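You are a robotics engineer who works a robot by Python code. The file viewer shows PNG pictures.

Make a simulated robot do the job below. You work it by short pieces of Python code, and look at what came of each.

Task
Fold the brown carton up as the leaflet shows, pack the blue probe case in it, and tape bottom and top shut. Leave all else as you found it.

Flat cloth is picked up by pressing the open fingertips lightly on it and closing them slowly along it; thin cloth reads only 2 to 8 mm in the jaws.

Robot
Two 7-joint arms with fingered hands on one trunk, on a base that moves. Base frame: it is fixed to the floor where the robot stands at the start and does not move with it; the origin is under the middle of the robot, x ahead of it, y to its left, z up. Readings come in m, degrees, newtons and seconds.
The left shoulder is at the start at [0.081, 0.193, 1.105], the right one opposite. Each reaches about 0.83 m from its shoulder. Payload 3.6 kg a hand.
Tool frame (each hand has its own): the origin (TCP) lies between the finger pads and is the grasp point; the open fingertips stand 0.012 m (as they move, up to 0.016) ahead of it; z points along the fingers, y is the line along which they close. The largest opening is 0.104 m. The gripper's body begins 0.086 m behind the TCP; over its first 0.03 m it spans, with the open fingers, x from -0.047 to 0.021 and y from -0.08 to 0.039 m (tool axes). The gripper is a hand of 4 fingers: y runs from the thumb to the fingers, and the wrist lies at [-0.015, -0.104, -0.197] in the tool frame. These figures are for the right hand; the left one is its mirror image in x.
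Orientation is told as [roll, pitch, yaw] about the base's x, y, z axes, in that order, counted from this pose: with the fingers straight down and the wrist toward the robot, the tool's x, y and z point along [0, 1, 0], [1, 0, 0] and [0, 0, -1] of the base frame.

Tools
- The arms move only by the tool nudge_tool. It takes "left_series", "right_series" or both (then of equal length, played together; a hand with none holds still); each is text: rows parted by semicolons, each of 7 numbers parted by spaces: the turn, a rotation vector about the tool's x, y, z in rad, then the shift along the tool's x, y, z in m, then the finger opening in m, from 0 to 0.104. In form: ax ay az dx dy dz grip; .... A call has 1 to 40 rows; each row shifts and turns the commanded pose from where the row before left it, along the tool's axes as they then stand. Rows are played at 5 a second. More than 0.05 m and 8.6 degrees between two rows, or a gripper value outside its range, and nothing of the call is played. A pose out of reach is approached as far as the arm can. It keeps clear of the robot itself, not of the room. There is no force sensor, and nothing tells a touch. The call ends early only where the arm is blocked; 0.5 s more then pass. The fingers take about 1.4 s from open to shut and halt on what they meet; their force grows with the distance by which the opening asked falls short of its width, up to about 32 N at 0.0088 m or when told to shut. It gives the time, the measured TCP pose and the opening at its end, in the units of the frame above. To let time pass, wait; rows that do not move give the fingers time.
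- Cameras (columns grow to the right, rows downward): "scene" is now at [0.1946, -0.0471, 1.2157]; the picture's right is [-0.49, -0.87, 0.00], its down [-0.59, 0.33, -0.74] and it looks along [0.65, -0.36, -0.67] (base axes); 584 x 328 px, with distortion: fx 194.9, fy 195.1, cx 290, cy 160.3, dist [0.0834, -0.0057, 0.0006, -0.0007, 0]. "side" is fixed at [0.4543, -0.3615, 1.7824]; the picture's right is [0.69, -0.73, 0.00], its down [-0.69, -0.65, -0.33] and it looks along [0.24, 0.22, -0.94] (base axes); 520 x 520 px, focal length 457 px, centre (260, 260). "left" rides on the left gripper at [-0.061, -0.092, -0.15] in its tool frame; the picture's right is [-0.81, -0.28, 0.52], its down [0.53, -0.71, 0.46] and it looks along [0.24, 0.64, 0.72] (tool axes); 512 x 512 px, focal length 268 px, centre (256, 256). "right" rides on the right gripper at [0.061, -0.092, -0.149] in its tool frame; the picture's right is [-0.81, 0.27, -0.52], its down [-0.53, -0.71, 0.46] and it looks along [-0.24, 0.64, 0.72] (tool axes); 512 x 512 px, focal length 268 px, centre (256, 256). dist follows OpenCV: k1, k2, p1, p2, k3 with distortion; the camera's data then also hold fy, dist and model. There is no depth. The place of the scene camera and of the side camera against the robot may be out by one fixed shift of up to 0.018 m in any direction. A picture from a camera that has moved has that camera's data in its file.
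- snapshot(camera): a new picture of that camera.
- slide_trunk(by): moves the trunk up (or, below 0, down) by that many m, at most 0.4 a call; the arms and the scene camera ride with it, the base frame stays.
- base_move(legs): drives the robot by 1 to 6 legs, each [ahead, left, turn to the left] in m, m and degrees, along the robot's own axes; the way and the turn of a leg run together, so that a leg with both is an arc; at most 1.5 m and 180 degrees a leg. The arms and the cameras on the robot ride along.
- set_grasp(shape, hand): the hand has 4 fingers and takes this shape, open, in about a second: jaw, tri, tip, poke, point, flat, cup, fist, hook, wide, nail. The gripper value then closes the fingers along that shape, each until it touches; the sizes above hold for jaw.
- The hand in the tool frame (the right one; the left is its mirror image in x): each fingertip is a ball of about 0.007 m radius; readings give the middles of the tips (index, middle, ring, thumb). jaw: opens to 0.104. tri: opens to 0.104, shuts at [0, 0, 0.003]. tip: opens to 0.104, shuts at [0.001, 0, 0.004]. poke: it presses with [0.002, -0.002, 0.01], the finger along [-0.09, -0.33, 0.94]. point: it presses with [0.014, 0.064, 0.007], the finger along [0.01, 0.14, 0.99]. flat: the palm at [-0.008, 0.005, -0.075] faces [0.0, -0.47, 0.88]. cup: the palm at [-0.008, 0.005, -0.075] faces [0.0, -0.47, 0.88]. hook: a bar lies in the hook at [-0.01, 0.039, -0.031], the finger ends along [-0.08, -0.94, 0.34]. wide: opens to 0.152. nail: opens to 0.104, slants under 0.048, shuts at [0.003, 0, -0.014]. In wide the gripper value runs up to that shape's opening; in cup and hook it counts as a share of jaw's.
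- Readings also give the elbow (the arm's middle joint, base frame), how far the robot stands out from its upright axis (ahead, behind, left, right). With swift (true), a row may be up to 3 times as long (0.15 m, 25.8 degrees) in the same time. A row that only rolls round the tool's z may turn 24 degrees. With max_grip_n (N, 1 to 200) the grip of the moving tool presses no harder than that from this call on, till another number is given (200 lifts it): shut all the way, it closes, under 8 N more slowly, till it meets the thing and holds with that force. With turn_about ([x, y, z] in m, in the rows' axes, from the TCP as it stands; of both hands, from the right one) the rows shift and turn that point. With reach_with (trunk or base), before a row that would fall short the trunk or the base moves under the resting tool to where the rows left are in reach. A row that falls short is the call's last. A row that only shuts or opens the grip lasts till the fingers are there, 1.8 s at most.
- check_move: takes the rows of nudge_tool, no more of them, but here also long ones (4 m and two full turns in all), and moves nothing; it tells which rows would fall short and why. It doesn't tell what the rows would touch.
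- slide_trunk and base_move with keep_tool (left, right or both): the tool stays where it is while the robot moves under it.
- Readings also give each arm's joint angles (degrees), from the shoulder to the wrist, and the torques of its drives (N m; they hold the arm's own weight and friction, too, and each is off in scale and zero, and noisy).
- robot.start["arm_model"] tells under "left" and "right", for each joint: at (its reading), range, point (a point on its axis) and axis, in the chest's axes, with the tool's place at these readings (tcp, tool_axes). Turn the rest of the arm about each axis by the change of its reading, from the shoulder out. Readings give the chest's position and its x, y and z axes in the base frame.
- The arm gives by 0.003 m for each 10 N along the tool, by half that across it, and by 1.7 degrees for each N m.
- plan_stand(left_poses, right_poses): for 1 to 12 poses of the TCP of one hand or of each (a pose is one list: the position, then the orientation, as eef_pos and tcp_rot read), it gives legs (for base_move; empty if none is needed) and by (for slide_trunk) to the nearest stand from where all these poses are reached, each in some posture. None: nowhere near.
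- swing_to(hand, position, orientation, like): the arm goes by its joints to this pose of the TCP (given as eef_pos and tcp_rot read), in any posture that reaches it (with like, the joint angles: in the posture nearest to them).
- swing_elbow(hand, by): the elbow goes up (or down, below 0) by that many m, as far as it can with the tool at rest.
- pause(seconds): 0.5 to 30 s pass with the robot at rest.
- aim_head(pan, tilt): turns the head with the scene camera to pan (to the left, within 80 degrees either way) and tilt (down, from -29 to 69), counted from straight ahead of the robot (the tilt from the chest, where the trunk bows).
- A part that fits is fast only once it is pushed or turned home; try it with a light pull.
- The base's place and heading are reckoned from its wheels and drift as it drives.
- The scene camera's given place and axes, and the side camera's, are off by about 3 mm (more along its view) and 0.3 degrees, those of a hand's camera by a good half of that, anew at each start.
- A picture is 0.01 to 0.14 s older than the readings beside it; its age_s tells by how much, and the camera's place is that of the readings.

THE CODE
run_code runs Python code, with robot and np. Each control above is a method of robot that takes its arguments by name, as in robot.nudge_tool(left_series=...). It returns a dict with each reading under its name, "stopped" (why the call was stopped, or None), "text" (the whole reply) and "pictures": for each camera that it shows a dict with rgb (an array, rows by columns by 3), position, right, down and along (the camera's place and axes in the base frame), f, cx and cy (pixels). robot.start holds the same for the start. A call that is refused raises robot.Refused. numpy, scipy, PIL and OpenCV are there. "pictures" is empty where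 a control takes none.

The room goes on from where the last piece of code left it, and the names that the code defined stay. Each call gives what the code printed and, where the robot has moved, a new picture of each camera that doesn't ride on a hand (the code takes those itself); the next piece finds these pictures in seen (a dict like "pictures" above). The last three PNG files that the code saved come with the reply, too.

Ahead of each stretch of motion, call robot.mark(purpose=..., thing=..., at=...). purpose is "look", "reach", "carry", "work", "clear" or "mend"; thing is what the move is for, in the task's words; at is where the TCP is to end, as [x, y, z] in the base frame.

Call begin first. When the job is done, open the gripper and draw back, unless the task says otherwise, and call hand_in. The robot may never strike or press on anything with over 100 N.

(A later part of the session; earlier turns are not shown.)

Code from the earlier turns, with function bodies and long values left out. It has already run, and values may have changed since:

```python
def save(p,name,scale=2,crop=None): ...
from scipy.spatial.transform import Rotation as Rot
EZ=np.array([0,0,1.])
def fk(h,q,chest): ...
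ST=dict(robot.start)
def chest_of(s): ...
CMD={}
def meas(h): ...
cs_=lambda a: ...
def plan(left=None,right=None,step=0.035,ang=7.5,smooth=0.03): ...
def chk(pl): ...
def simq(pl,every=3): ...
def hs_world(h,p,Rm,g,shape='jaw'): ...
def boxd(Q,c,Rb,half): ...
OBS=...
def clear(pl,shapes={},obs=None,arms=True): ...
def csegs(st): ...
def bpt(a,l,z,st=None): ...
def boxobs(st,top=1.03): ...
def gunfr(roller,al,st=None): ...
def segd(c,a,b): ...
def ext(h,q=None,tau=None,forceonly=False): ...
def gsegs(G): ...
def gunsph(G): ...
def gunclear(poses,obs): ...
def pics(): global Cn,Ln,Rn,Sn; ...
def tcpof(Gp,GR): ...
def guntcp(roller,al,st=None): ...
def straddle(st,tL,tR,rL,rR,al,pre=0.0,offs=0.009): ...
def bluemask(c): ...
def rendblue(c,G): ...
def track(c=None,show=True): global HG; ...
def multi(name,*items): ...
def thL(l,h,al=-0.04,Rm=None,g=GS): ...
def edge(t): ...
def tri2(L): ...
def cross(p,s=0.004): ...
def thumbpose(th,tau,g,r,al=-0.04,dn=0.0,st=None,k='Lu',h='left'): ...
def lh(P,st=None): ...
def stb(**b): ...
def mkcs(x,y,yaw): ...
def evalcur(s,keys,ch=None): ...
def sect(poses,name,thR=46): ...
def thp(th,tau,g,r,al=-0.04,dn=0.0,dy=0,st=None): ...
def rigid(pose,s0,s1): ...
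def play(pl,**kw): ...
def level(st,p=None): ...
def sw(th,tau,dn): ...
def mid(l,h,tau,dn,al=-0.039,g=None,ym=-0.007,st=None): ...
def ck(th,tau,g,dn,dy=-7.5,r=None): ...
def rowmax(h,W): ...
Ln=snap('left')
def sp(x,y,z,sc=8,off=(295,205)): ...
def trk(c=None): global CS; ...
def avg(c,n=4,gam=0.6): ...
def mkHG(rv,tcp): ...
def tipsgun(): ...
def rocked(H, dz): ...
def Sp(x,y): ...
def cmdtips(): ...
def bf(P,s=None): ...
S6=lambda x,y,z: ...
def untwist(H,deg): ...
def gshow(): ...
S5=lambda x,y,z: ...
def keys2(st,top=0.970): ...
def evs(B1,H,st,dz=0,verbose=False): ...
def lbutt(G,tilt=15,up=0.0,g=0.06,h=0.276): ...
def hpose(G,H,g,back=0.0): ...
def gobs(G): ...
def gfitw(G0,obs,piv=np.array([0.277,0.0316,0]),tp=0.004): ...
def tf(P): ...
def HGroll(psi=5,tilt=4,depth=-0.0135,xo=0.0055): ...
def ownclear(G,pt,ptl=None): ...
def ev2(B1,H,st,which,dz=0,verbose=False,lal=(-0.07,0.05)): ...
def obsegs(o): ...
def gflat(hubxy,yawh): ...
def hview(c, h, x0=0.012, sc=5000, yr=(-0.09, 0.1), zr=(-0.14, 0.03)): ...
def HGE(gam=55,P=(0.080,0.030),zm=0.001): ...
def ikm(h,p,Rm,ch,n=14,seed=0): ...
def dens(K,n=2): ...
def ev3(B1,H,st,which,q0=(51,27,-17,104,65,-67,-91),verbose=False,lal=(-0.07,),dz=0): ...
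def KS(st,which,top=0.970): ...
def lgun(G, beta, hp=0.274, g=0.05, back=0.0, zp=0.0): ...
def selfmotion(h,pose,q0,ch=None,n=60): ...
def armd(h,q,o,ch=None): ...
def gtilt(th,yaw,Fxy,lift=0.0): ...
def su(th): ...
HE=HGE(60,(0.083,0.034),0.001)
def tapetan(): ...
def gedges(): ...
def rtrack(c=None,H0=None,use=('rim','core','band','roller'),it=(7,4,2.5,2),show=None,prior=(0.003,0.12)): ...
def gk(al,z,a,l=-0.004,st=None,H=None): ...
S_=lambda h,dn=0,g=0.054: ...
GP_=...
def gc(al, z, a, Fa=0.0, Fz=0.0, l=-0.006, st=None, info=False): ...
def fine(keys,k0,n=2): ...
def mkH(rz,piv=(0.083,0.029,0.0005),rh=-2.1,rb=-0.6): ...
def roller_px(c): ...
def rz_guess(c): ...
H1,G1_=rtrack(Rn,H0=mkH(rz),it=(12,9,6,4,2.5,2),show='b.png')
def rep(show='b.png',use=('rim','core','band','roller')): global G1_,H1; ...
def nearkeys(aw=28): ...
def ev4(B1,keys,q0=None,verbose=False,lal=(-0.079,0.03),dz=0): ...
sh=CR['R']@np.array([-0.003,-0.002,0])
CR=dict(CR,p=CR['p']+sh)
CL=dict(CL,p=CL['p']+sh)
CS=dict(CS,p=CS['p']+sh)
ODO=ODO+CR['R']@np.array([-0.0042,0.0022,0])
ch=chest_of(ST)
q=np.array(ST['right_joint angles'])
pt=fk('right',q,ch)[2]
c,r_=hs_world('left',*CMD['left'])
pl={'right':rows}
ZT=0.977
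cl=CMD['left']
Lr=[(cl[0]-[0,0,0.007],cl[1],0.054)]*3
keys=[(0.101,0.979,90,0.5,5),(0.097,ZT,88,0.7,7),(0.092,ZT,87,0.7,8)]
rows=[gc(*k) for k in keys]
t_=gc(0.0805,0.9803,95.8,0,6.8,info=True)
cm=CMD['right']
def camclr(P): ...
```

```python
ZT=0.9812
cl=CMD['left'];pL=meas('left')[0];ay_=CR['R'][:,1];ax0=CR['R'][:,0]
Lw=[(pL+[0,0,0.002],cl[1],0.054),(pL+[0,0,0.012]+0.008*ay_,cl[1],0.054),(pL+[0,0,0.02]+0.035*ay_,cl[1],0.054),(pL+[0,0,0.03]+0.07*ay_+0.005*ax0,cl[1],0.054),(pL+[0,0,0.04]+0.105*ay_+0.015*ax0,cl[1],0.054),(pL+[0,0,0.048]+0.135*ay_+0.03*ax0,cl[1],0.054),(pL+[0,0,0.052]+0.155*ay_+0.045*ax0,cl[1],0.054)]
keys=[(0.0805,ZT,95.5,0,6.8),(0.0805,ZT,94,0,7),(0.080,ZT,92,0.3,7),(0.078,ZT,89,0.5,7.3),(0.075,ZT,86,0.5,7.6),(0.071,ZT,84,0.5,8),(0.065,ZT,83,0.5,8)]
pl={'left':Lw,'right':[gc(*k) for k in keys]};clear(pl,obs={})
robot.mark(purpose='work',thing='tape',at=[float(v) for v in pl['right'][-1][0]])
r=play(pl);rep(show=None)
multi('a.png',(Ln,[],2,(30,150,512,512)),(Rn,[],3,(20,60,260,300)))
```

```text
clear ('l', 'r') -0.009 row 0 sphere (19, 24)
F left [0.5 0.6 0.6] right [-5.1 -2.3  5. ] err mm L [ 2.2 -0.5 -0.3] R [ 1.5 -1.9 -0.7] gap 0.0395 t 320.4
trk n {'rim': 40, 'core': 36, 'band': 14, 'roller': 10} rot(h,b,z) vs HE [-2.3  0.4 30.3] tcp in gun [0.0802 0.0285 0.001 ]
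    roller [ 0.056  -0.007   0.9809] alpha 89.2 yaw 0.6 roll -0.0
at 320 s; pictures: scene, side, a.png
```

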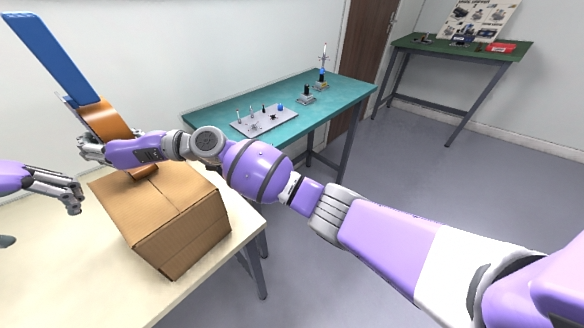

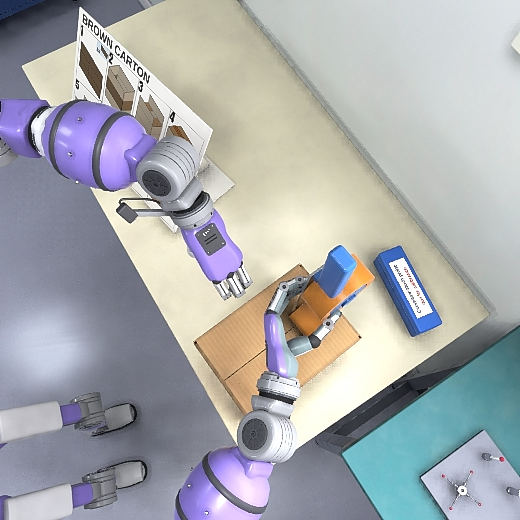

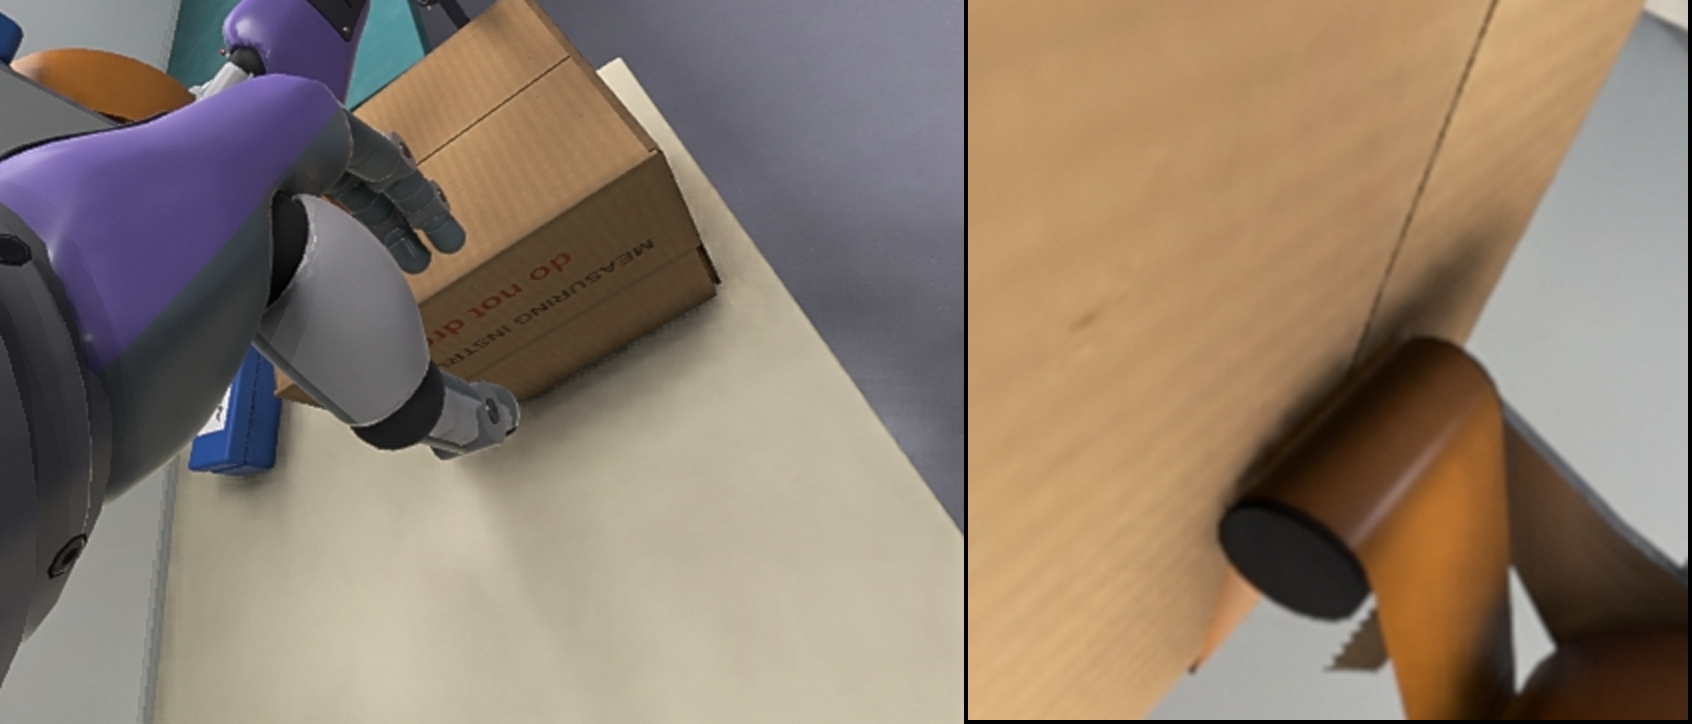

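```python
GP_.update(d0=25.2,rh=-2.4,rb=0.4,piv=np.array([0.0806,0.0277,0.0015]))
t_=gc(0.056,0.9809,89.2,0,9.0,info=True);cm=CMD['right'];print(CR['R'].T@(t_[0]-cm[0]),np.degrees(Rot.from_matrix(t_[1]@cm[1].T).as_rotvec()))
ZT=0.9815
keys=[(al,ZT,87.5,0.5,6.5) for al in (0.05,0.04,0.028,0.016,0.004)]
rows=[gc(*k) for k in keys];print(CR['R'].T@(rows[0][0]-cm[0]),camclr(rows[0]))
robot.mark(purpose='work',thing='tape',at=[float(v) for v in rows[-1][0]])
r=play({'right':rows});rep(show=None)
multi('a.png',(Sn,[],5,(230,230,400,400)),(Rn,[],3,(20,60,260,300)))
```

```text
M 0.29 de 30.2
[ 0.0008 -0.0007 -0.004 ] [ 0.2284 -0.1671 -0.3246]
[-0.0077 -0.0007 -0.0007] (0.014, 26)
F left [ 0.1  0.5 -0.2] right [-6.4 -1.3  0.2] err mm L [ 1.4 -1.1  0.8] R [ 1.6 -1.6 -2.3] gap 0.0395 t 322.3
trk n {'rim': 39, 'core': 35, 'band': 14, 'roller': 8} rot(h,b,z) vs HE [-2.6  1.6 33.1] tcp in gun [0.0792 0.0268 0.0013]
    roller [-0.001  -0.0059  0.9815] alpha 92.8 yaw 0.2 roll 1.2
at 322 s; pictures: scene, side, a.png
```

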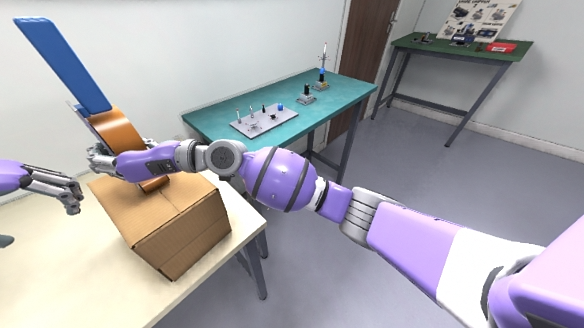

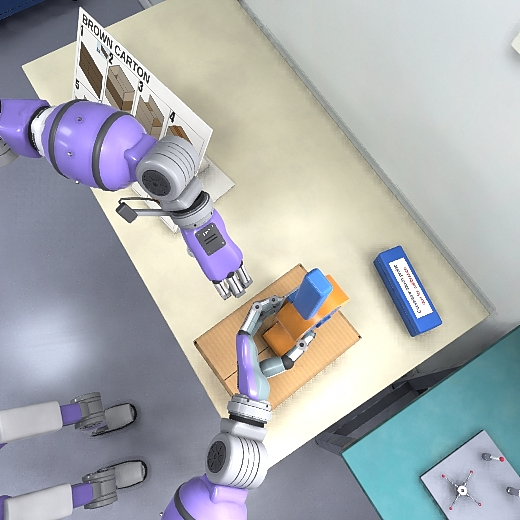

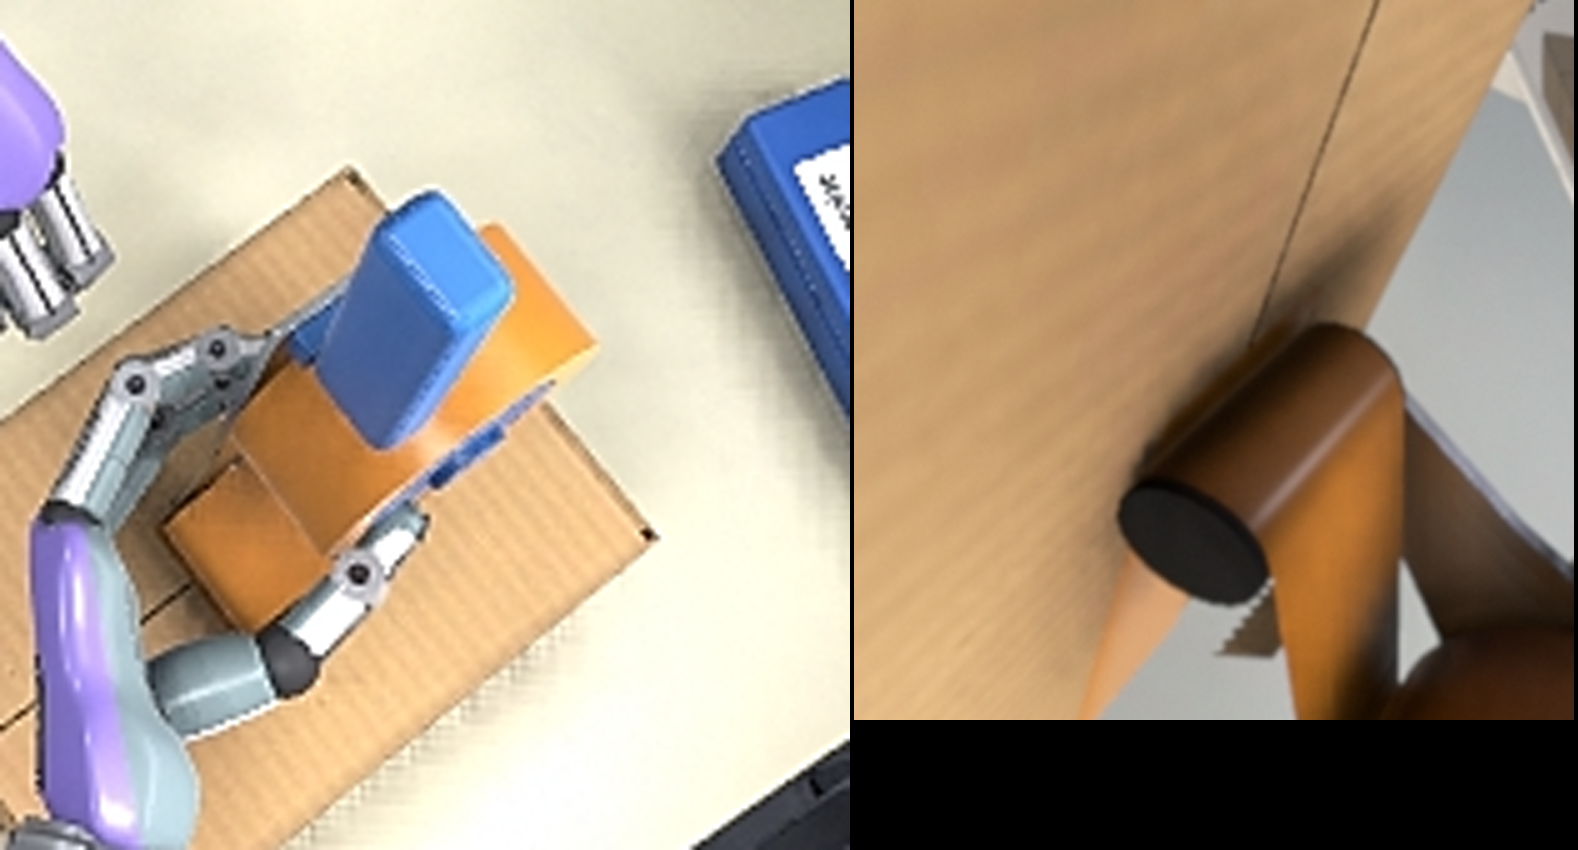

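```python
def gh(al,a,eps,dz=0.0,l=-0.006,zr=None):
    # hand pose by its own elevation eps, pinch where it lies for roller at al and gun angle a
    q=GP_;Gp,GR=gunfr(bpt(al,l,ZT if zr is None else zr,CR),a,CR);pv=Gp+GR@q['piv']
    HRm=HE['R']@Rot.from_rotvec(np.radians([q['rh'],q['rb'],a-60-eps])).as_matrix()
    return (pv+EZ*dz,GR@HRm.T,0.0)
GP_.update(d0=30.0,rh=-2.5,rb=0.8,piv=np.array([0.0798,0.0272,0.0014]))
cm=CMD['right'];t_=gh(-0.001,92.8,-0.3);print(CR['R'].T@(t_[0]-cm[0]),np.degrees(Rot.from_matrix(t_[1]@cm[1].T).as_rotvec()))
K_=[(-0.012,92.5,-0.5,0.0),(-0.024,92.5,-0.5,-0.0005),(-0.036,91,-2,-0.001),(-0.043,86,-7,-0.0015),(-0.049,80,-12.5,-0.002),(-0.055,74,-17.5,-0.002),(-0.061,68,-22.5,-0.002),(-0.067,62,-27,-0.002),(-0.072,56,-31,-0.002),(-0.077,51,-35,-0.002)]
for k in K_: print(k,camclr(gh(*k)),(CR['R'].T@(gh(*k)[0]-CR['p'])).round(3))
```

```text
[ 0.002  -0.0001 -0.0017] [-0.2729  0.2153  0.0375]
(-0.012, 92.5, -0.5, 0.0) (0.015, 26) [ 0.019 -0.005  0.144]
(-0.024, 92.5, -0.5, -0.0005) (0.021, 26) [ 0.007 -0.005  0.144]
(-0.036, 91, -2, -0.001) (0.027, 26) [-0.007 -0.005  0.144]
(-0.043, 86, -7, -0.0015) (0.029, 26) [-0.021 -0.005  0.146]
(-0.049, 80, -12.5, -0.002) (0.033, 26) [-0.036 -0.005  0.147]
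(-0.055, 74, -17.5, -0.002) (0.039, 26) [-0.051 -0.005  0.148]
(-0.061, 68, -22.5, -0.002) (0.042, 21) [-0.066 -0.005  0.148]
(-0.067, 62, -27, -0.002) (0.042, 21) [-0.08  -0.005  0.147]
(-0.072, 56, -31, -0.002) (0.044, 18) [-0.094 -0.005  0.145]
(-0.077, 51, -35, -0.002) (0.045, 18) [-0.106 -0.005  0.143]
at 322 s; pictures: none, as the robot has not moved
```

```python
K_=[(-0.012,92.5,-0.5,0.001),(-0.024,92.5,-0.5,0.0008),(-0.036,91,-2,0.0005),(-0.043,86,-7,0.0),(-0.049,80,-12.5,-0.0003),(-0.055,74,-17.5,-0.0005),(-0.061,68,-22.5,-0.0005),(-0.067,62,-27,-0.0005),(-0.072,56,-31,-0.0005)]
rows=[gh(*k) for k in K_[:3]+fine(K_[3:],K_[2],2)]
pl={'right':rows};ok=chk(pl)
if ok:
    robot.mark(purpose='work',thing='tape',at=[float(v) for v in rows[-1][0]])
    r=play(pl);rep(show=None);print(ST['right_joint angles'],ext('right'))
    multi('a.png',(Sn,[],5,(180,250,380,430)),(Rn,[],3,(20,60,260,360)))
```

```text
check 15 rows: every row is in reach
right fingertips at the last pose, as now bent (base frame): [[0.491, -0.254, 1.057], [0.484, -0.252, 1.07], [0.472, -0.25, 1.082], [0.479, -0.315, 1.063]]
F left [0.8 0.7 0.2] right [-2.2 -0.3  3.5] err mm L [ 1.2 -1.   0.7] R [ 2.7 -2.  -1.1] gap 0.0397 t 327.2
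trk n {'rim': 19, 'core': 9, 'band': 1, 'roller': 2} rot(h,b,z) vs HE [ 2.4  2.2 49.5] tcp in gun [0.0818 0.0341 0.003 ]
    roller [-0.1078 -0.0139  0.9744] alpha 78.2 yaw 4.1 roll -2.0
[67.1, 40.1, -80.5, 104.2, 53.5, 34.0, -113.9] [-7.68  2.75  7.67 -0.32  1.56 -1.98]
at 327 s; pictures: scene, side, a.png
```

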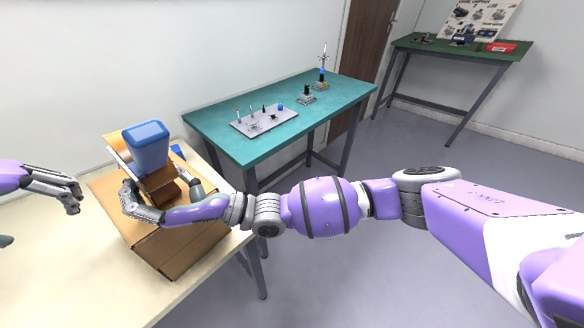

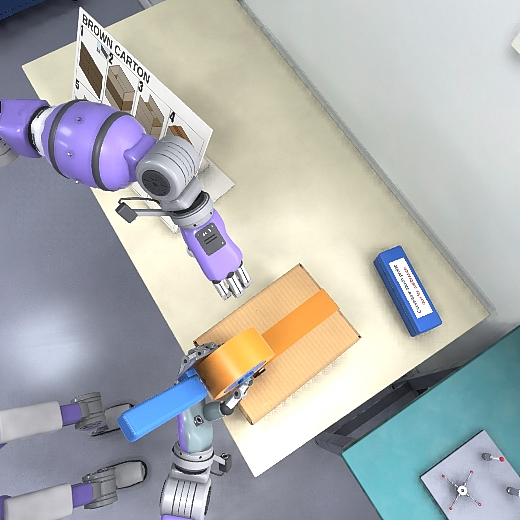

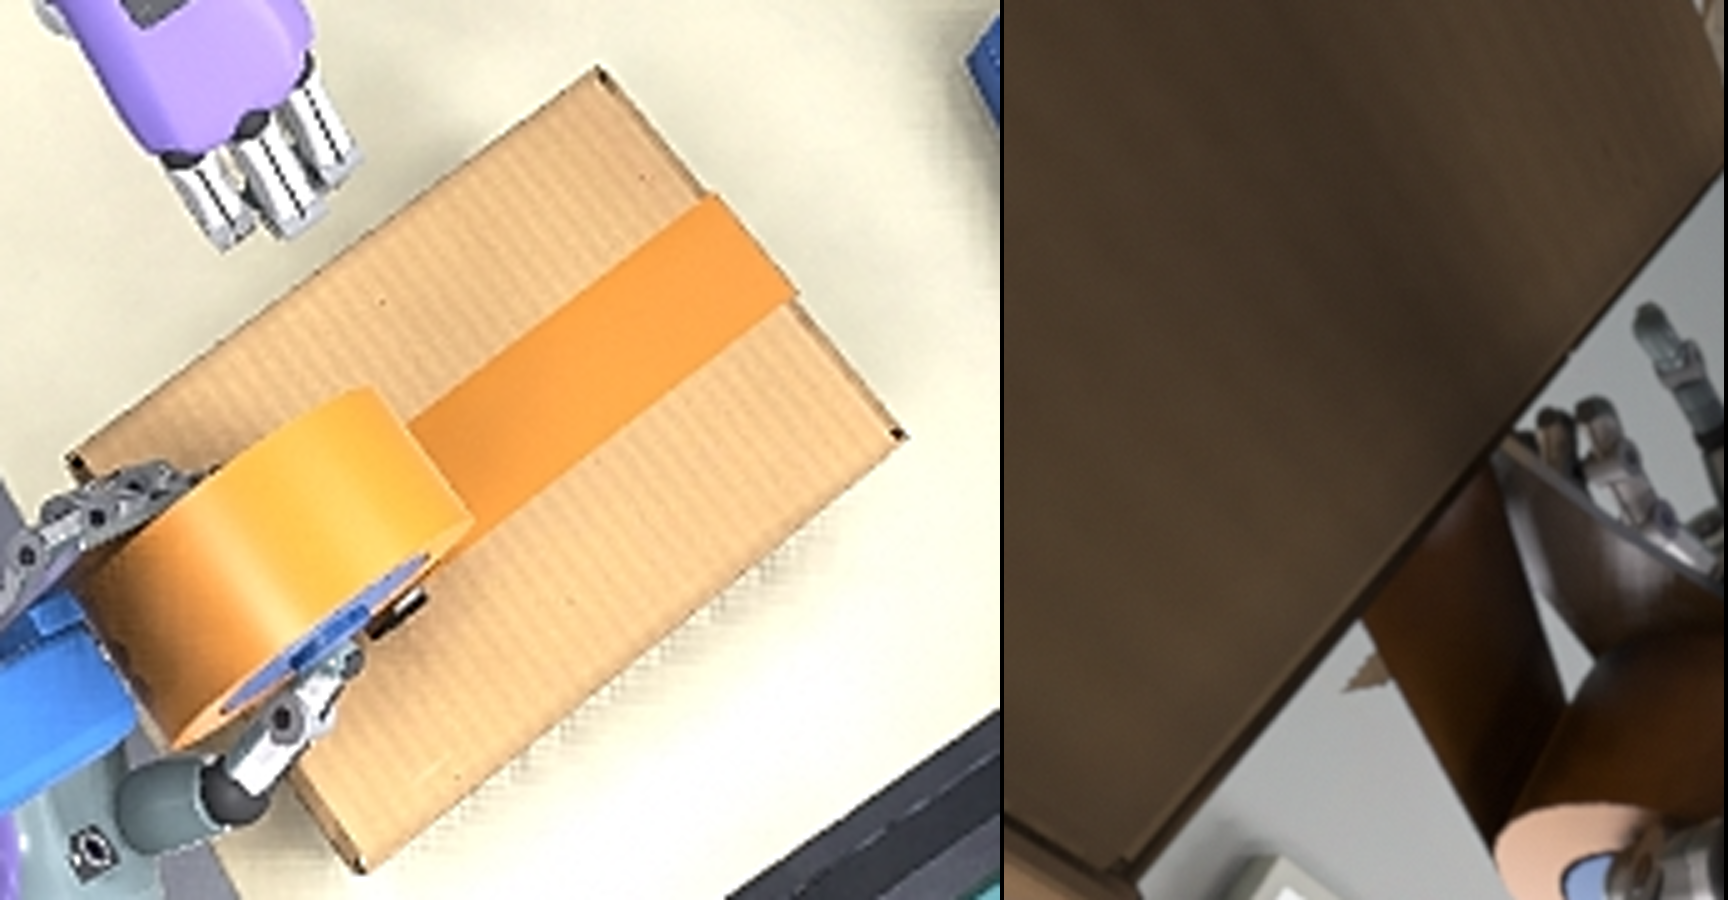

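```python
def rbest(c,rzs,use=('rim','core','band'),show=None):
    import io,contextlib
    best=None
    for rz in rzs:
        b=io.StringIO()
        with contextlib.redirect_stdout(b): h,G=rtrack(c,H0=mkH(rz,piv=GP_['piv'],rh=GP_['rh'],rb=GP_['rb']),use=use,it=(8,5,3,2))
        d=eval(b.getvalue().split('trk n ')[1].split('}')[0]+'}');sc=d['rim']+d['core']+2*d['band']
        if best is None or sc>best[0]:best=(sc,h)
    return rtrack(c,H0=best[1],use=use,it=(3,2),show=show,prior=(0.003,0.12))
def rep(show=None,use=('rim','core','band'),rzs=(-5,3,11,19,27,35,43)):
    global H1,G1_
    pics();R_=CR['R'].T
    print('F left',(R_@ext('left',forceonly=True)).round(1),'right',(R_@ext('right',forceonly=True)).round(1),'err mm L',(R_@(meas('left')[0]-CMD['left'][0])*1000).round(1),'R',(R_@(meas('right')[0]-CMD['right'][0])*1000).round(1),'gap',ST['right_finger_gap'],'t',ST['t'])
    H1,G1_=rbest(Rn,rzs,use,show)
rep(show='b.png')
multi('a.png',(Sn,gsegs(G1_),5,(110,300,310,450)),(Cn,gsegs(G1_),6,(85,110,245,260)))
```

```text
F left [0.8 0.7 0.2] right [-2.2 -0.3  3.5] err mm L [ 1.2 -1.   0.7] R [ 2.7 -2.  -1.1] gap 0.0397 t 327.2
trk n {'rim': 42, 'core': 36, 'band': 14} rot(h,b,z) vs HE [-2.7  1.1 19.4] tcp in gun [0.0805 0.0265 0.0007]
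    roller [-0.0574 -0.0066  0.9837] alpha 48.1 yaw 0.1 roll 0.5
at 327 s; pictures: b.png, a.png
```

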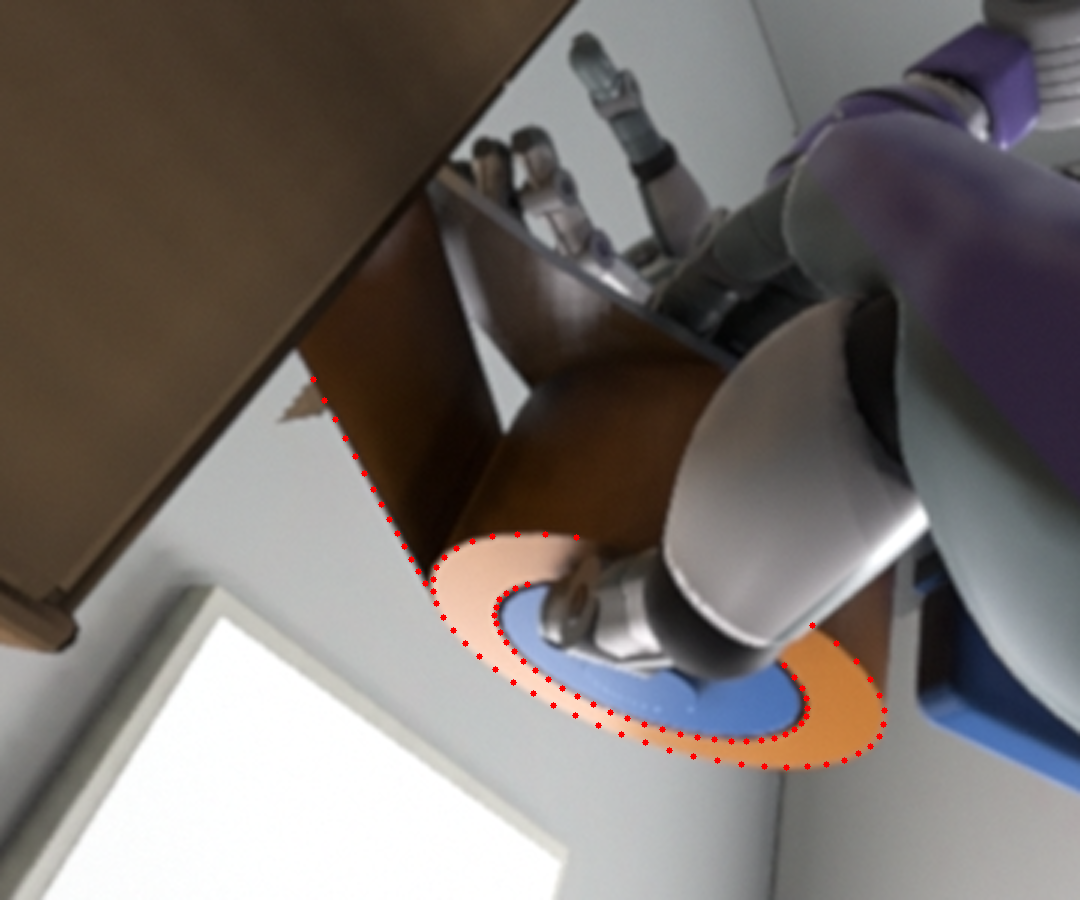

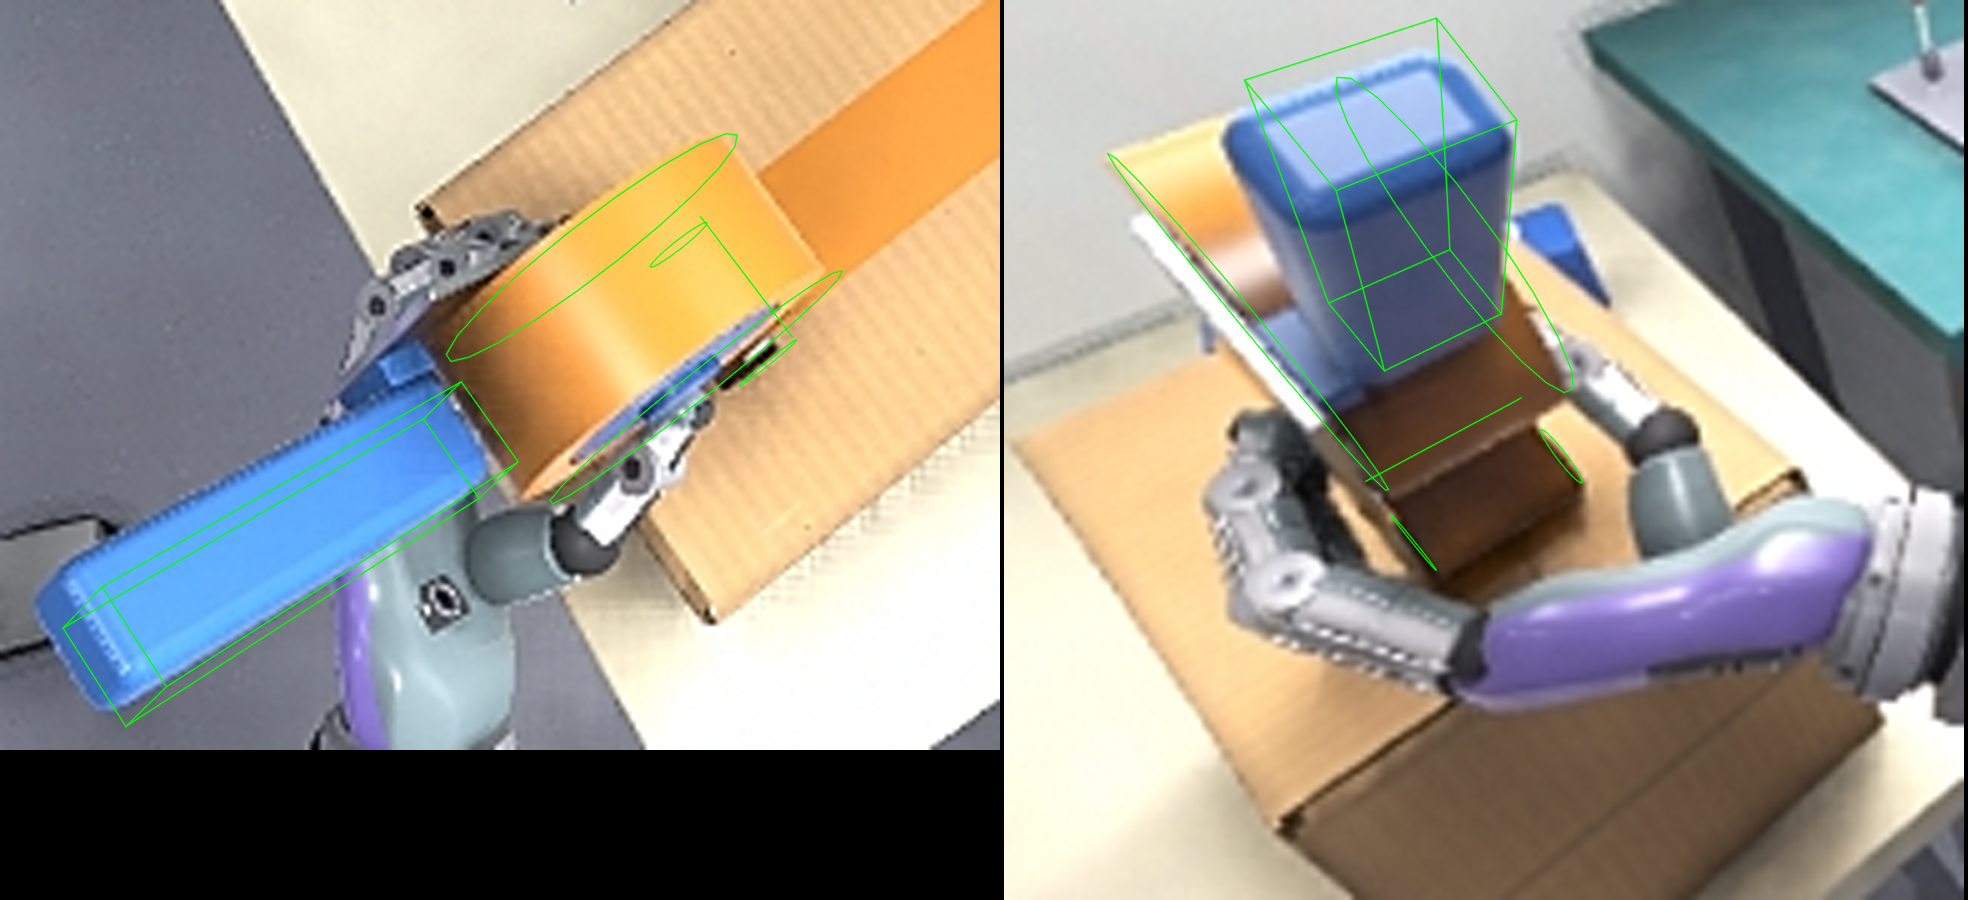

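```python
GP_.update(piv=np.array([0.0803,0.0268,0.001]),rh=-2.6,rb=1.0)
cm=CMD['right'];t_=gh(-0.06,48.1,-31);dd=CR['R'].T@(t_[0]-cm[0]);print(dd)
dz=-dd[2];a0=-0.06-dd[0]
K_=[(a0-0.0048*i,48.1,-31+2.0*i,dz) for i in range(1,11)]
AL=0.05
S_=lambda h,dn=0,g=0.054:mid(0,h,0,dn,al=AL,g=g,ym=0,st=CL)
Lp=plan(left=[S_(0.045),S_(0.018)],step=0.03,smooth=0.02)['left'];print(len(Lp))
Lp=Lp+[S_(0.0098,0.001),S_(0.0098,0.0045),S_(0.0098,0.008)]
Rr_=[gh(*k) for k in K_]
while len(Rr_)<len(Lp):Rr_.append(Rr_[-1])
while len(Lp)<len(Rr_):Lp.append(Lp[-1])
pl={'left':Lp,'right':Rr_};clear(pl,obs={});print([camclr(P) for P in Rr_[::3]])
d=[]
for k,Lq in zip(K_,Lp):
    Gp,GR=gunfr(bpt(k[0],-0.006,ZT,CR),48,CR);c,r_=gunsph(dict(p=Gp,R=GR));c2,r2=hs_world('left',*Lq);d.append((np.linalg.norm(c[:,None]-c2[None],axis=2)-r_[:,None]-r2[None]).min())
print(np.round(d,3))
if chk(pl):
    robot.mark(purpose='work',thing='tape',at=[float(v) for v in Rr_[-1][0]])
    r=play(pl);rep(show='b.png',rzs=(-8,-2,4,11,18))
    multi('a.png',(Ln,[],2,None),(Sn,gsegs(G1_),4,(90,270,340,500)))
```

```text
[ 0.0004 -0.0004 -0.0032]
7
[(0.051, 18), (0.065, 2), (0.074, 1), (0.081, 0)]
[0.052 0.044 0.044 0.054 0.069 0.083 0.078 0.079 0.081 0.083]
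check 10 rows: every row is in reach
left fingertips at the last pose, as now bent (base frame): [[0.613, -0.343, 0.968], [0.63, -0.347, 0.968], [0.646, -0.35, 0.972], [0.63, -0.277, 0.969]]
right fingertips at the last pose, as now bent (base frame): [[0.443, -0.246, 1.054], [0.439, -0.245, 1.071], [0.433, -0.243, 1.086], [0.432, -0.308, 1.063]]
F left [-0.4  1.4 14.8] right [-6.1 -1.3  5. ] err mm L [ 1.2 -1.4  7.6] R [ 0.5 -1.8 -0.6] gap 0.0397 t 330.6
trk n {'rim': 40, 'core': 29, 'band': 13} rot(h,b,z) vs HE [-3.   1.8 -2.5] tcp in gun [0.0856 0.0278 0.0014]
    roller [-0.1023 -0.0067  0.9808] alpha 46.2 yaw 0.4 roll 0.9
at 331 s; pictures: scene, side, b.png
```

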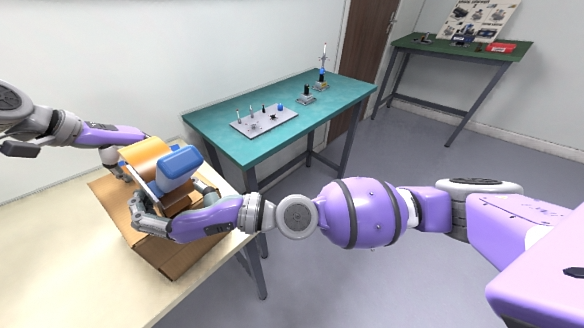

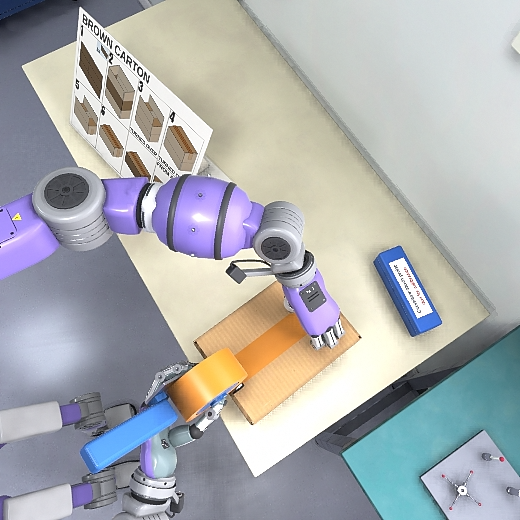

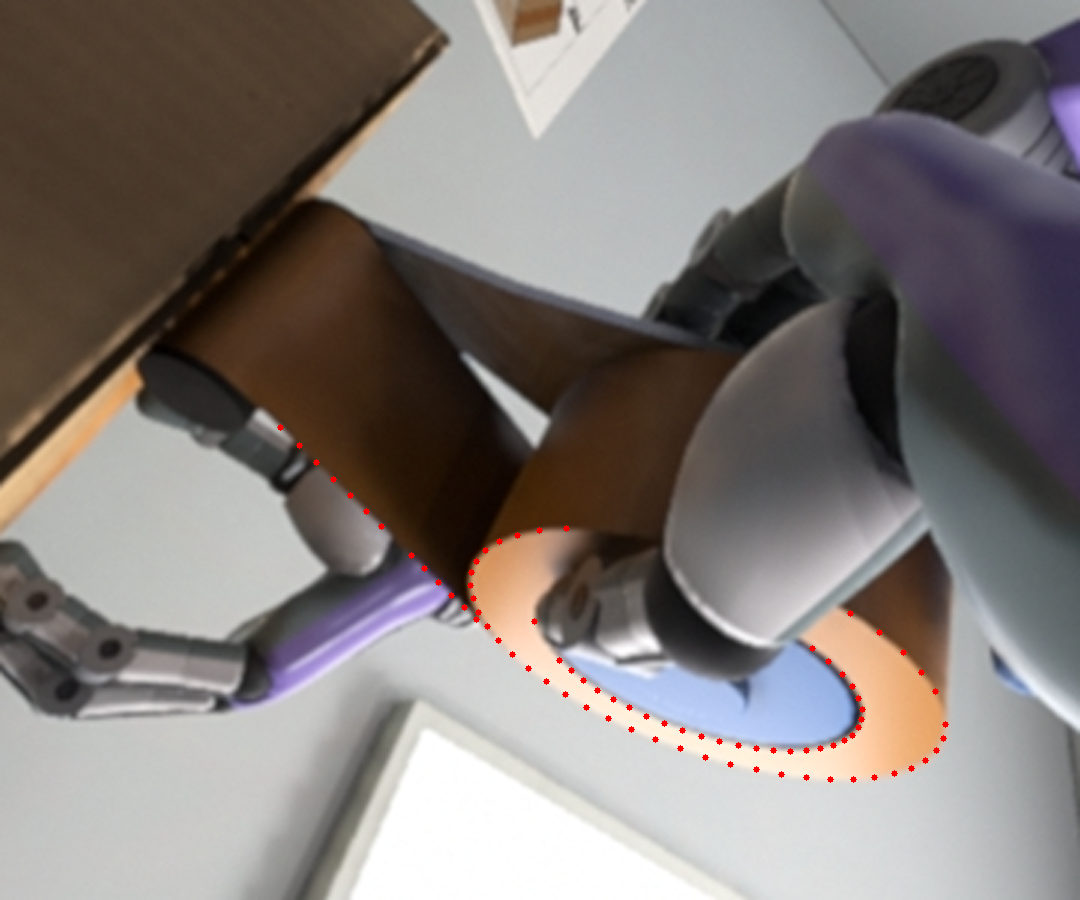

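```python
CC=dict(CR,b=dict(CR['b']))
multi('a.png',(Rn,csegs(CC),2,(0,0,300,400)),(Ln,csegs(dict(CL,b=CC['b'])),2,(150,0,512,512)))
save(Rn,'c.png',3,(0,0,300,400))
```

```text
at 331 s; pictures: a.png, c.png
```

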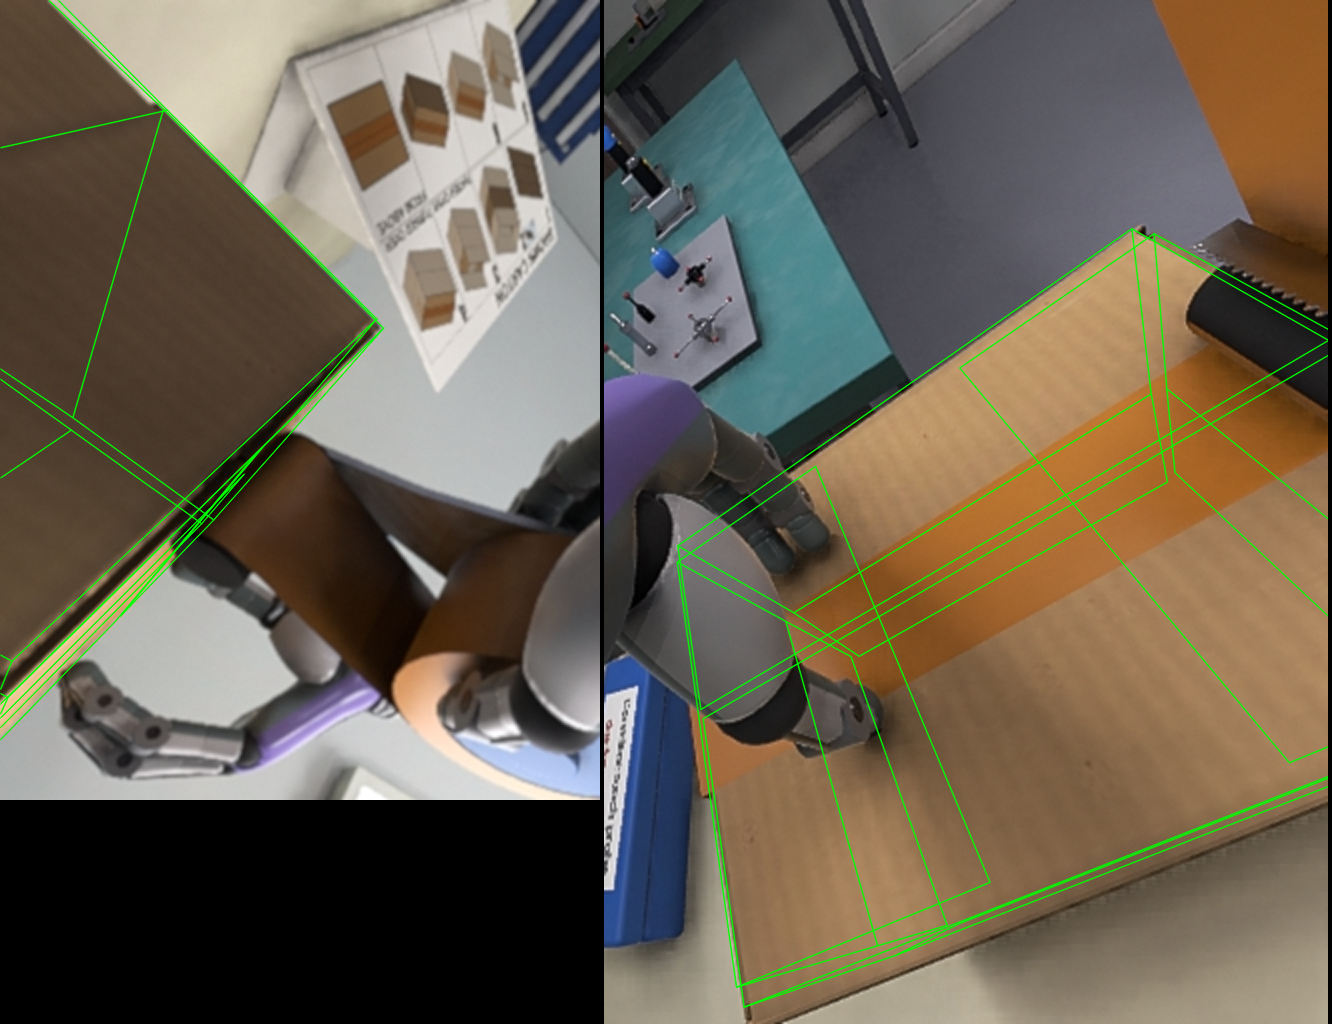

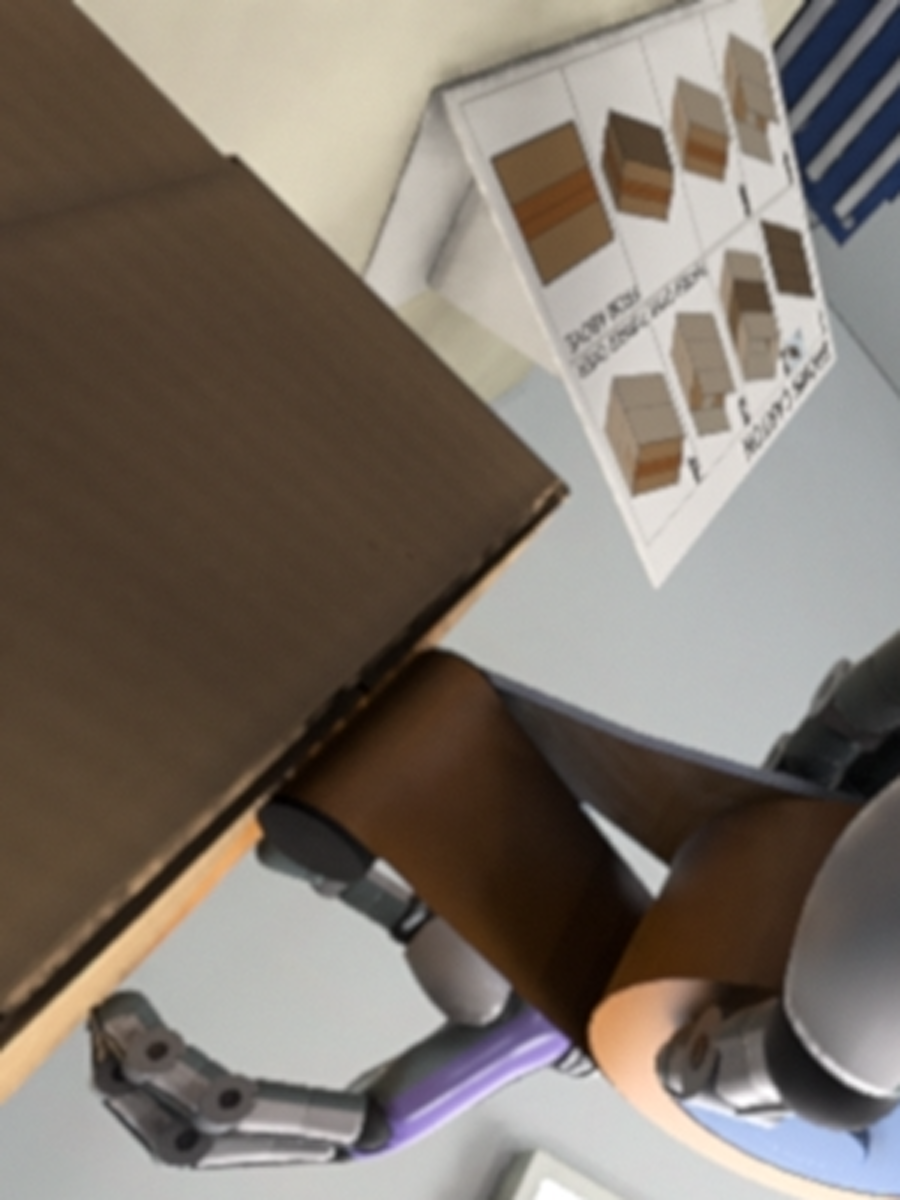

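```python
GP_.update(piv=np.array([0.085,0.0278,0.0013]),rh=-2.9,rb=1.6,d0=4.0,ch=0.0003,cv=0.0005)
cm=CMD['right'];t_=gc(-0.1023,0.9808,46.2,0.3,7,info=True);dd=CR['R'].T@(t_[0]-cm[0]);print(dd,np.degrees(Rot.from_matrix(t_[1]@cm[1].T).as_rotvec()))
GP_['bias']=GP_['bias']-np.array([dd[0],0,dd[2]])
ce=(-0.1175,0.9655);re=0.0152
keys=[(-0.108,0.9807,46,0.3,6.3),(-0.113,0.9807,45,0.3,5.3)]
for nu,a in ((0,44),(15,41),(30,37.5),(45,34),(60,30.5),(75,27.5),(90,25)):
    c_,s_=cs_(nu);N=4.5;keys.append((ce[0]-re*s_,ce[1]+re*c_,a,-N*s_+0.4*c_,N*c_+0.4*s_))
keys+=[(-0.1327,0.958,24,-5.3,0.5),(-0.1327,0.950,24,-5.5,0.5)]
rows=[gc(*k) for k in keys[:3]+fine(keys[3:9],keys[2],2)+keys[9:]]
pl={'right':rows};print([camclr(P) for P in rows[::4]]);clear(pl,obs=OBS)
if chk(pl):
    robot.mark(purpose='work',thing='tape',at=[float(v) for v in rows[-1][0]])
    r=play(pl);rep(show='b.png',rzs=(-8,-2,4,11,18,26))
    multi('a.png',(Ln,[],4,(380,60,512,280)),(Cn,gsegs(G1_),5,(80,140,280,310)))
```

```text
M -0.41 de -3.1
[ 0.0009  0.0003 -0.0023] [-0.6122  0.3972 -0.2306]
[(0.082, 0), (0.086, 0), (0.086, 0), (0.085, 0), (0.074, 0)]
check 17 rows: every row is in reach
right fingertips at the last pose, as now bent (base frame): [[0.39, -0.237, 1.009], [0.379, -0.234, 1.021], [0.365, -0.231, 1.031], [0.375, -0.297, 1.016]]
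F left [ 1.5  1.7 13.3] right [-10.9   0.1   4.2] err mm L [ 1.6 -1.1  7.3] R [-2.1 -1.  -0.7] gap 0.0399 t 334.4
trk n {'rim': 40, 'core': 23, 'band': 14} rot(h,b,z) vs HE [ -0.9   0.1 -10.4] tcp in gun [0.0808 0.0269 0.0022]
    roller [-0.1235 -0.0095  0.9772] alpha 6.9 yaw -0.1 roll -2.3
at 334 s; pictures: scene, side, b.png, a.png
```

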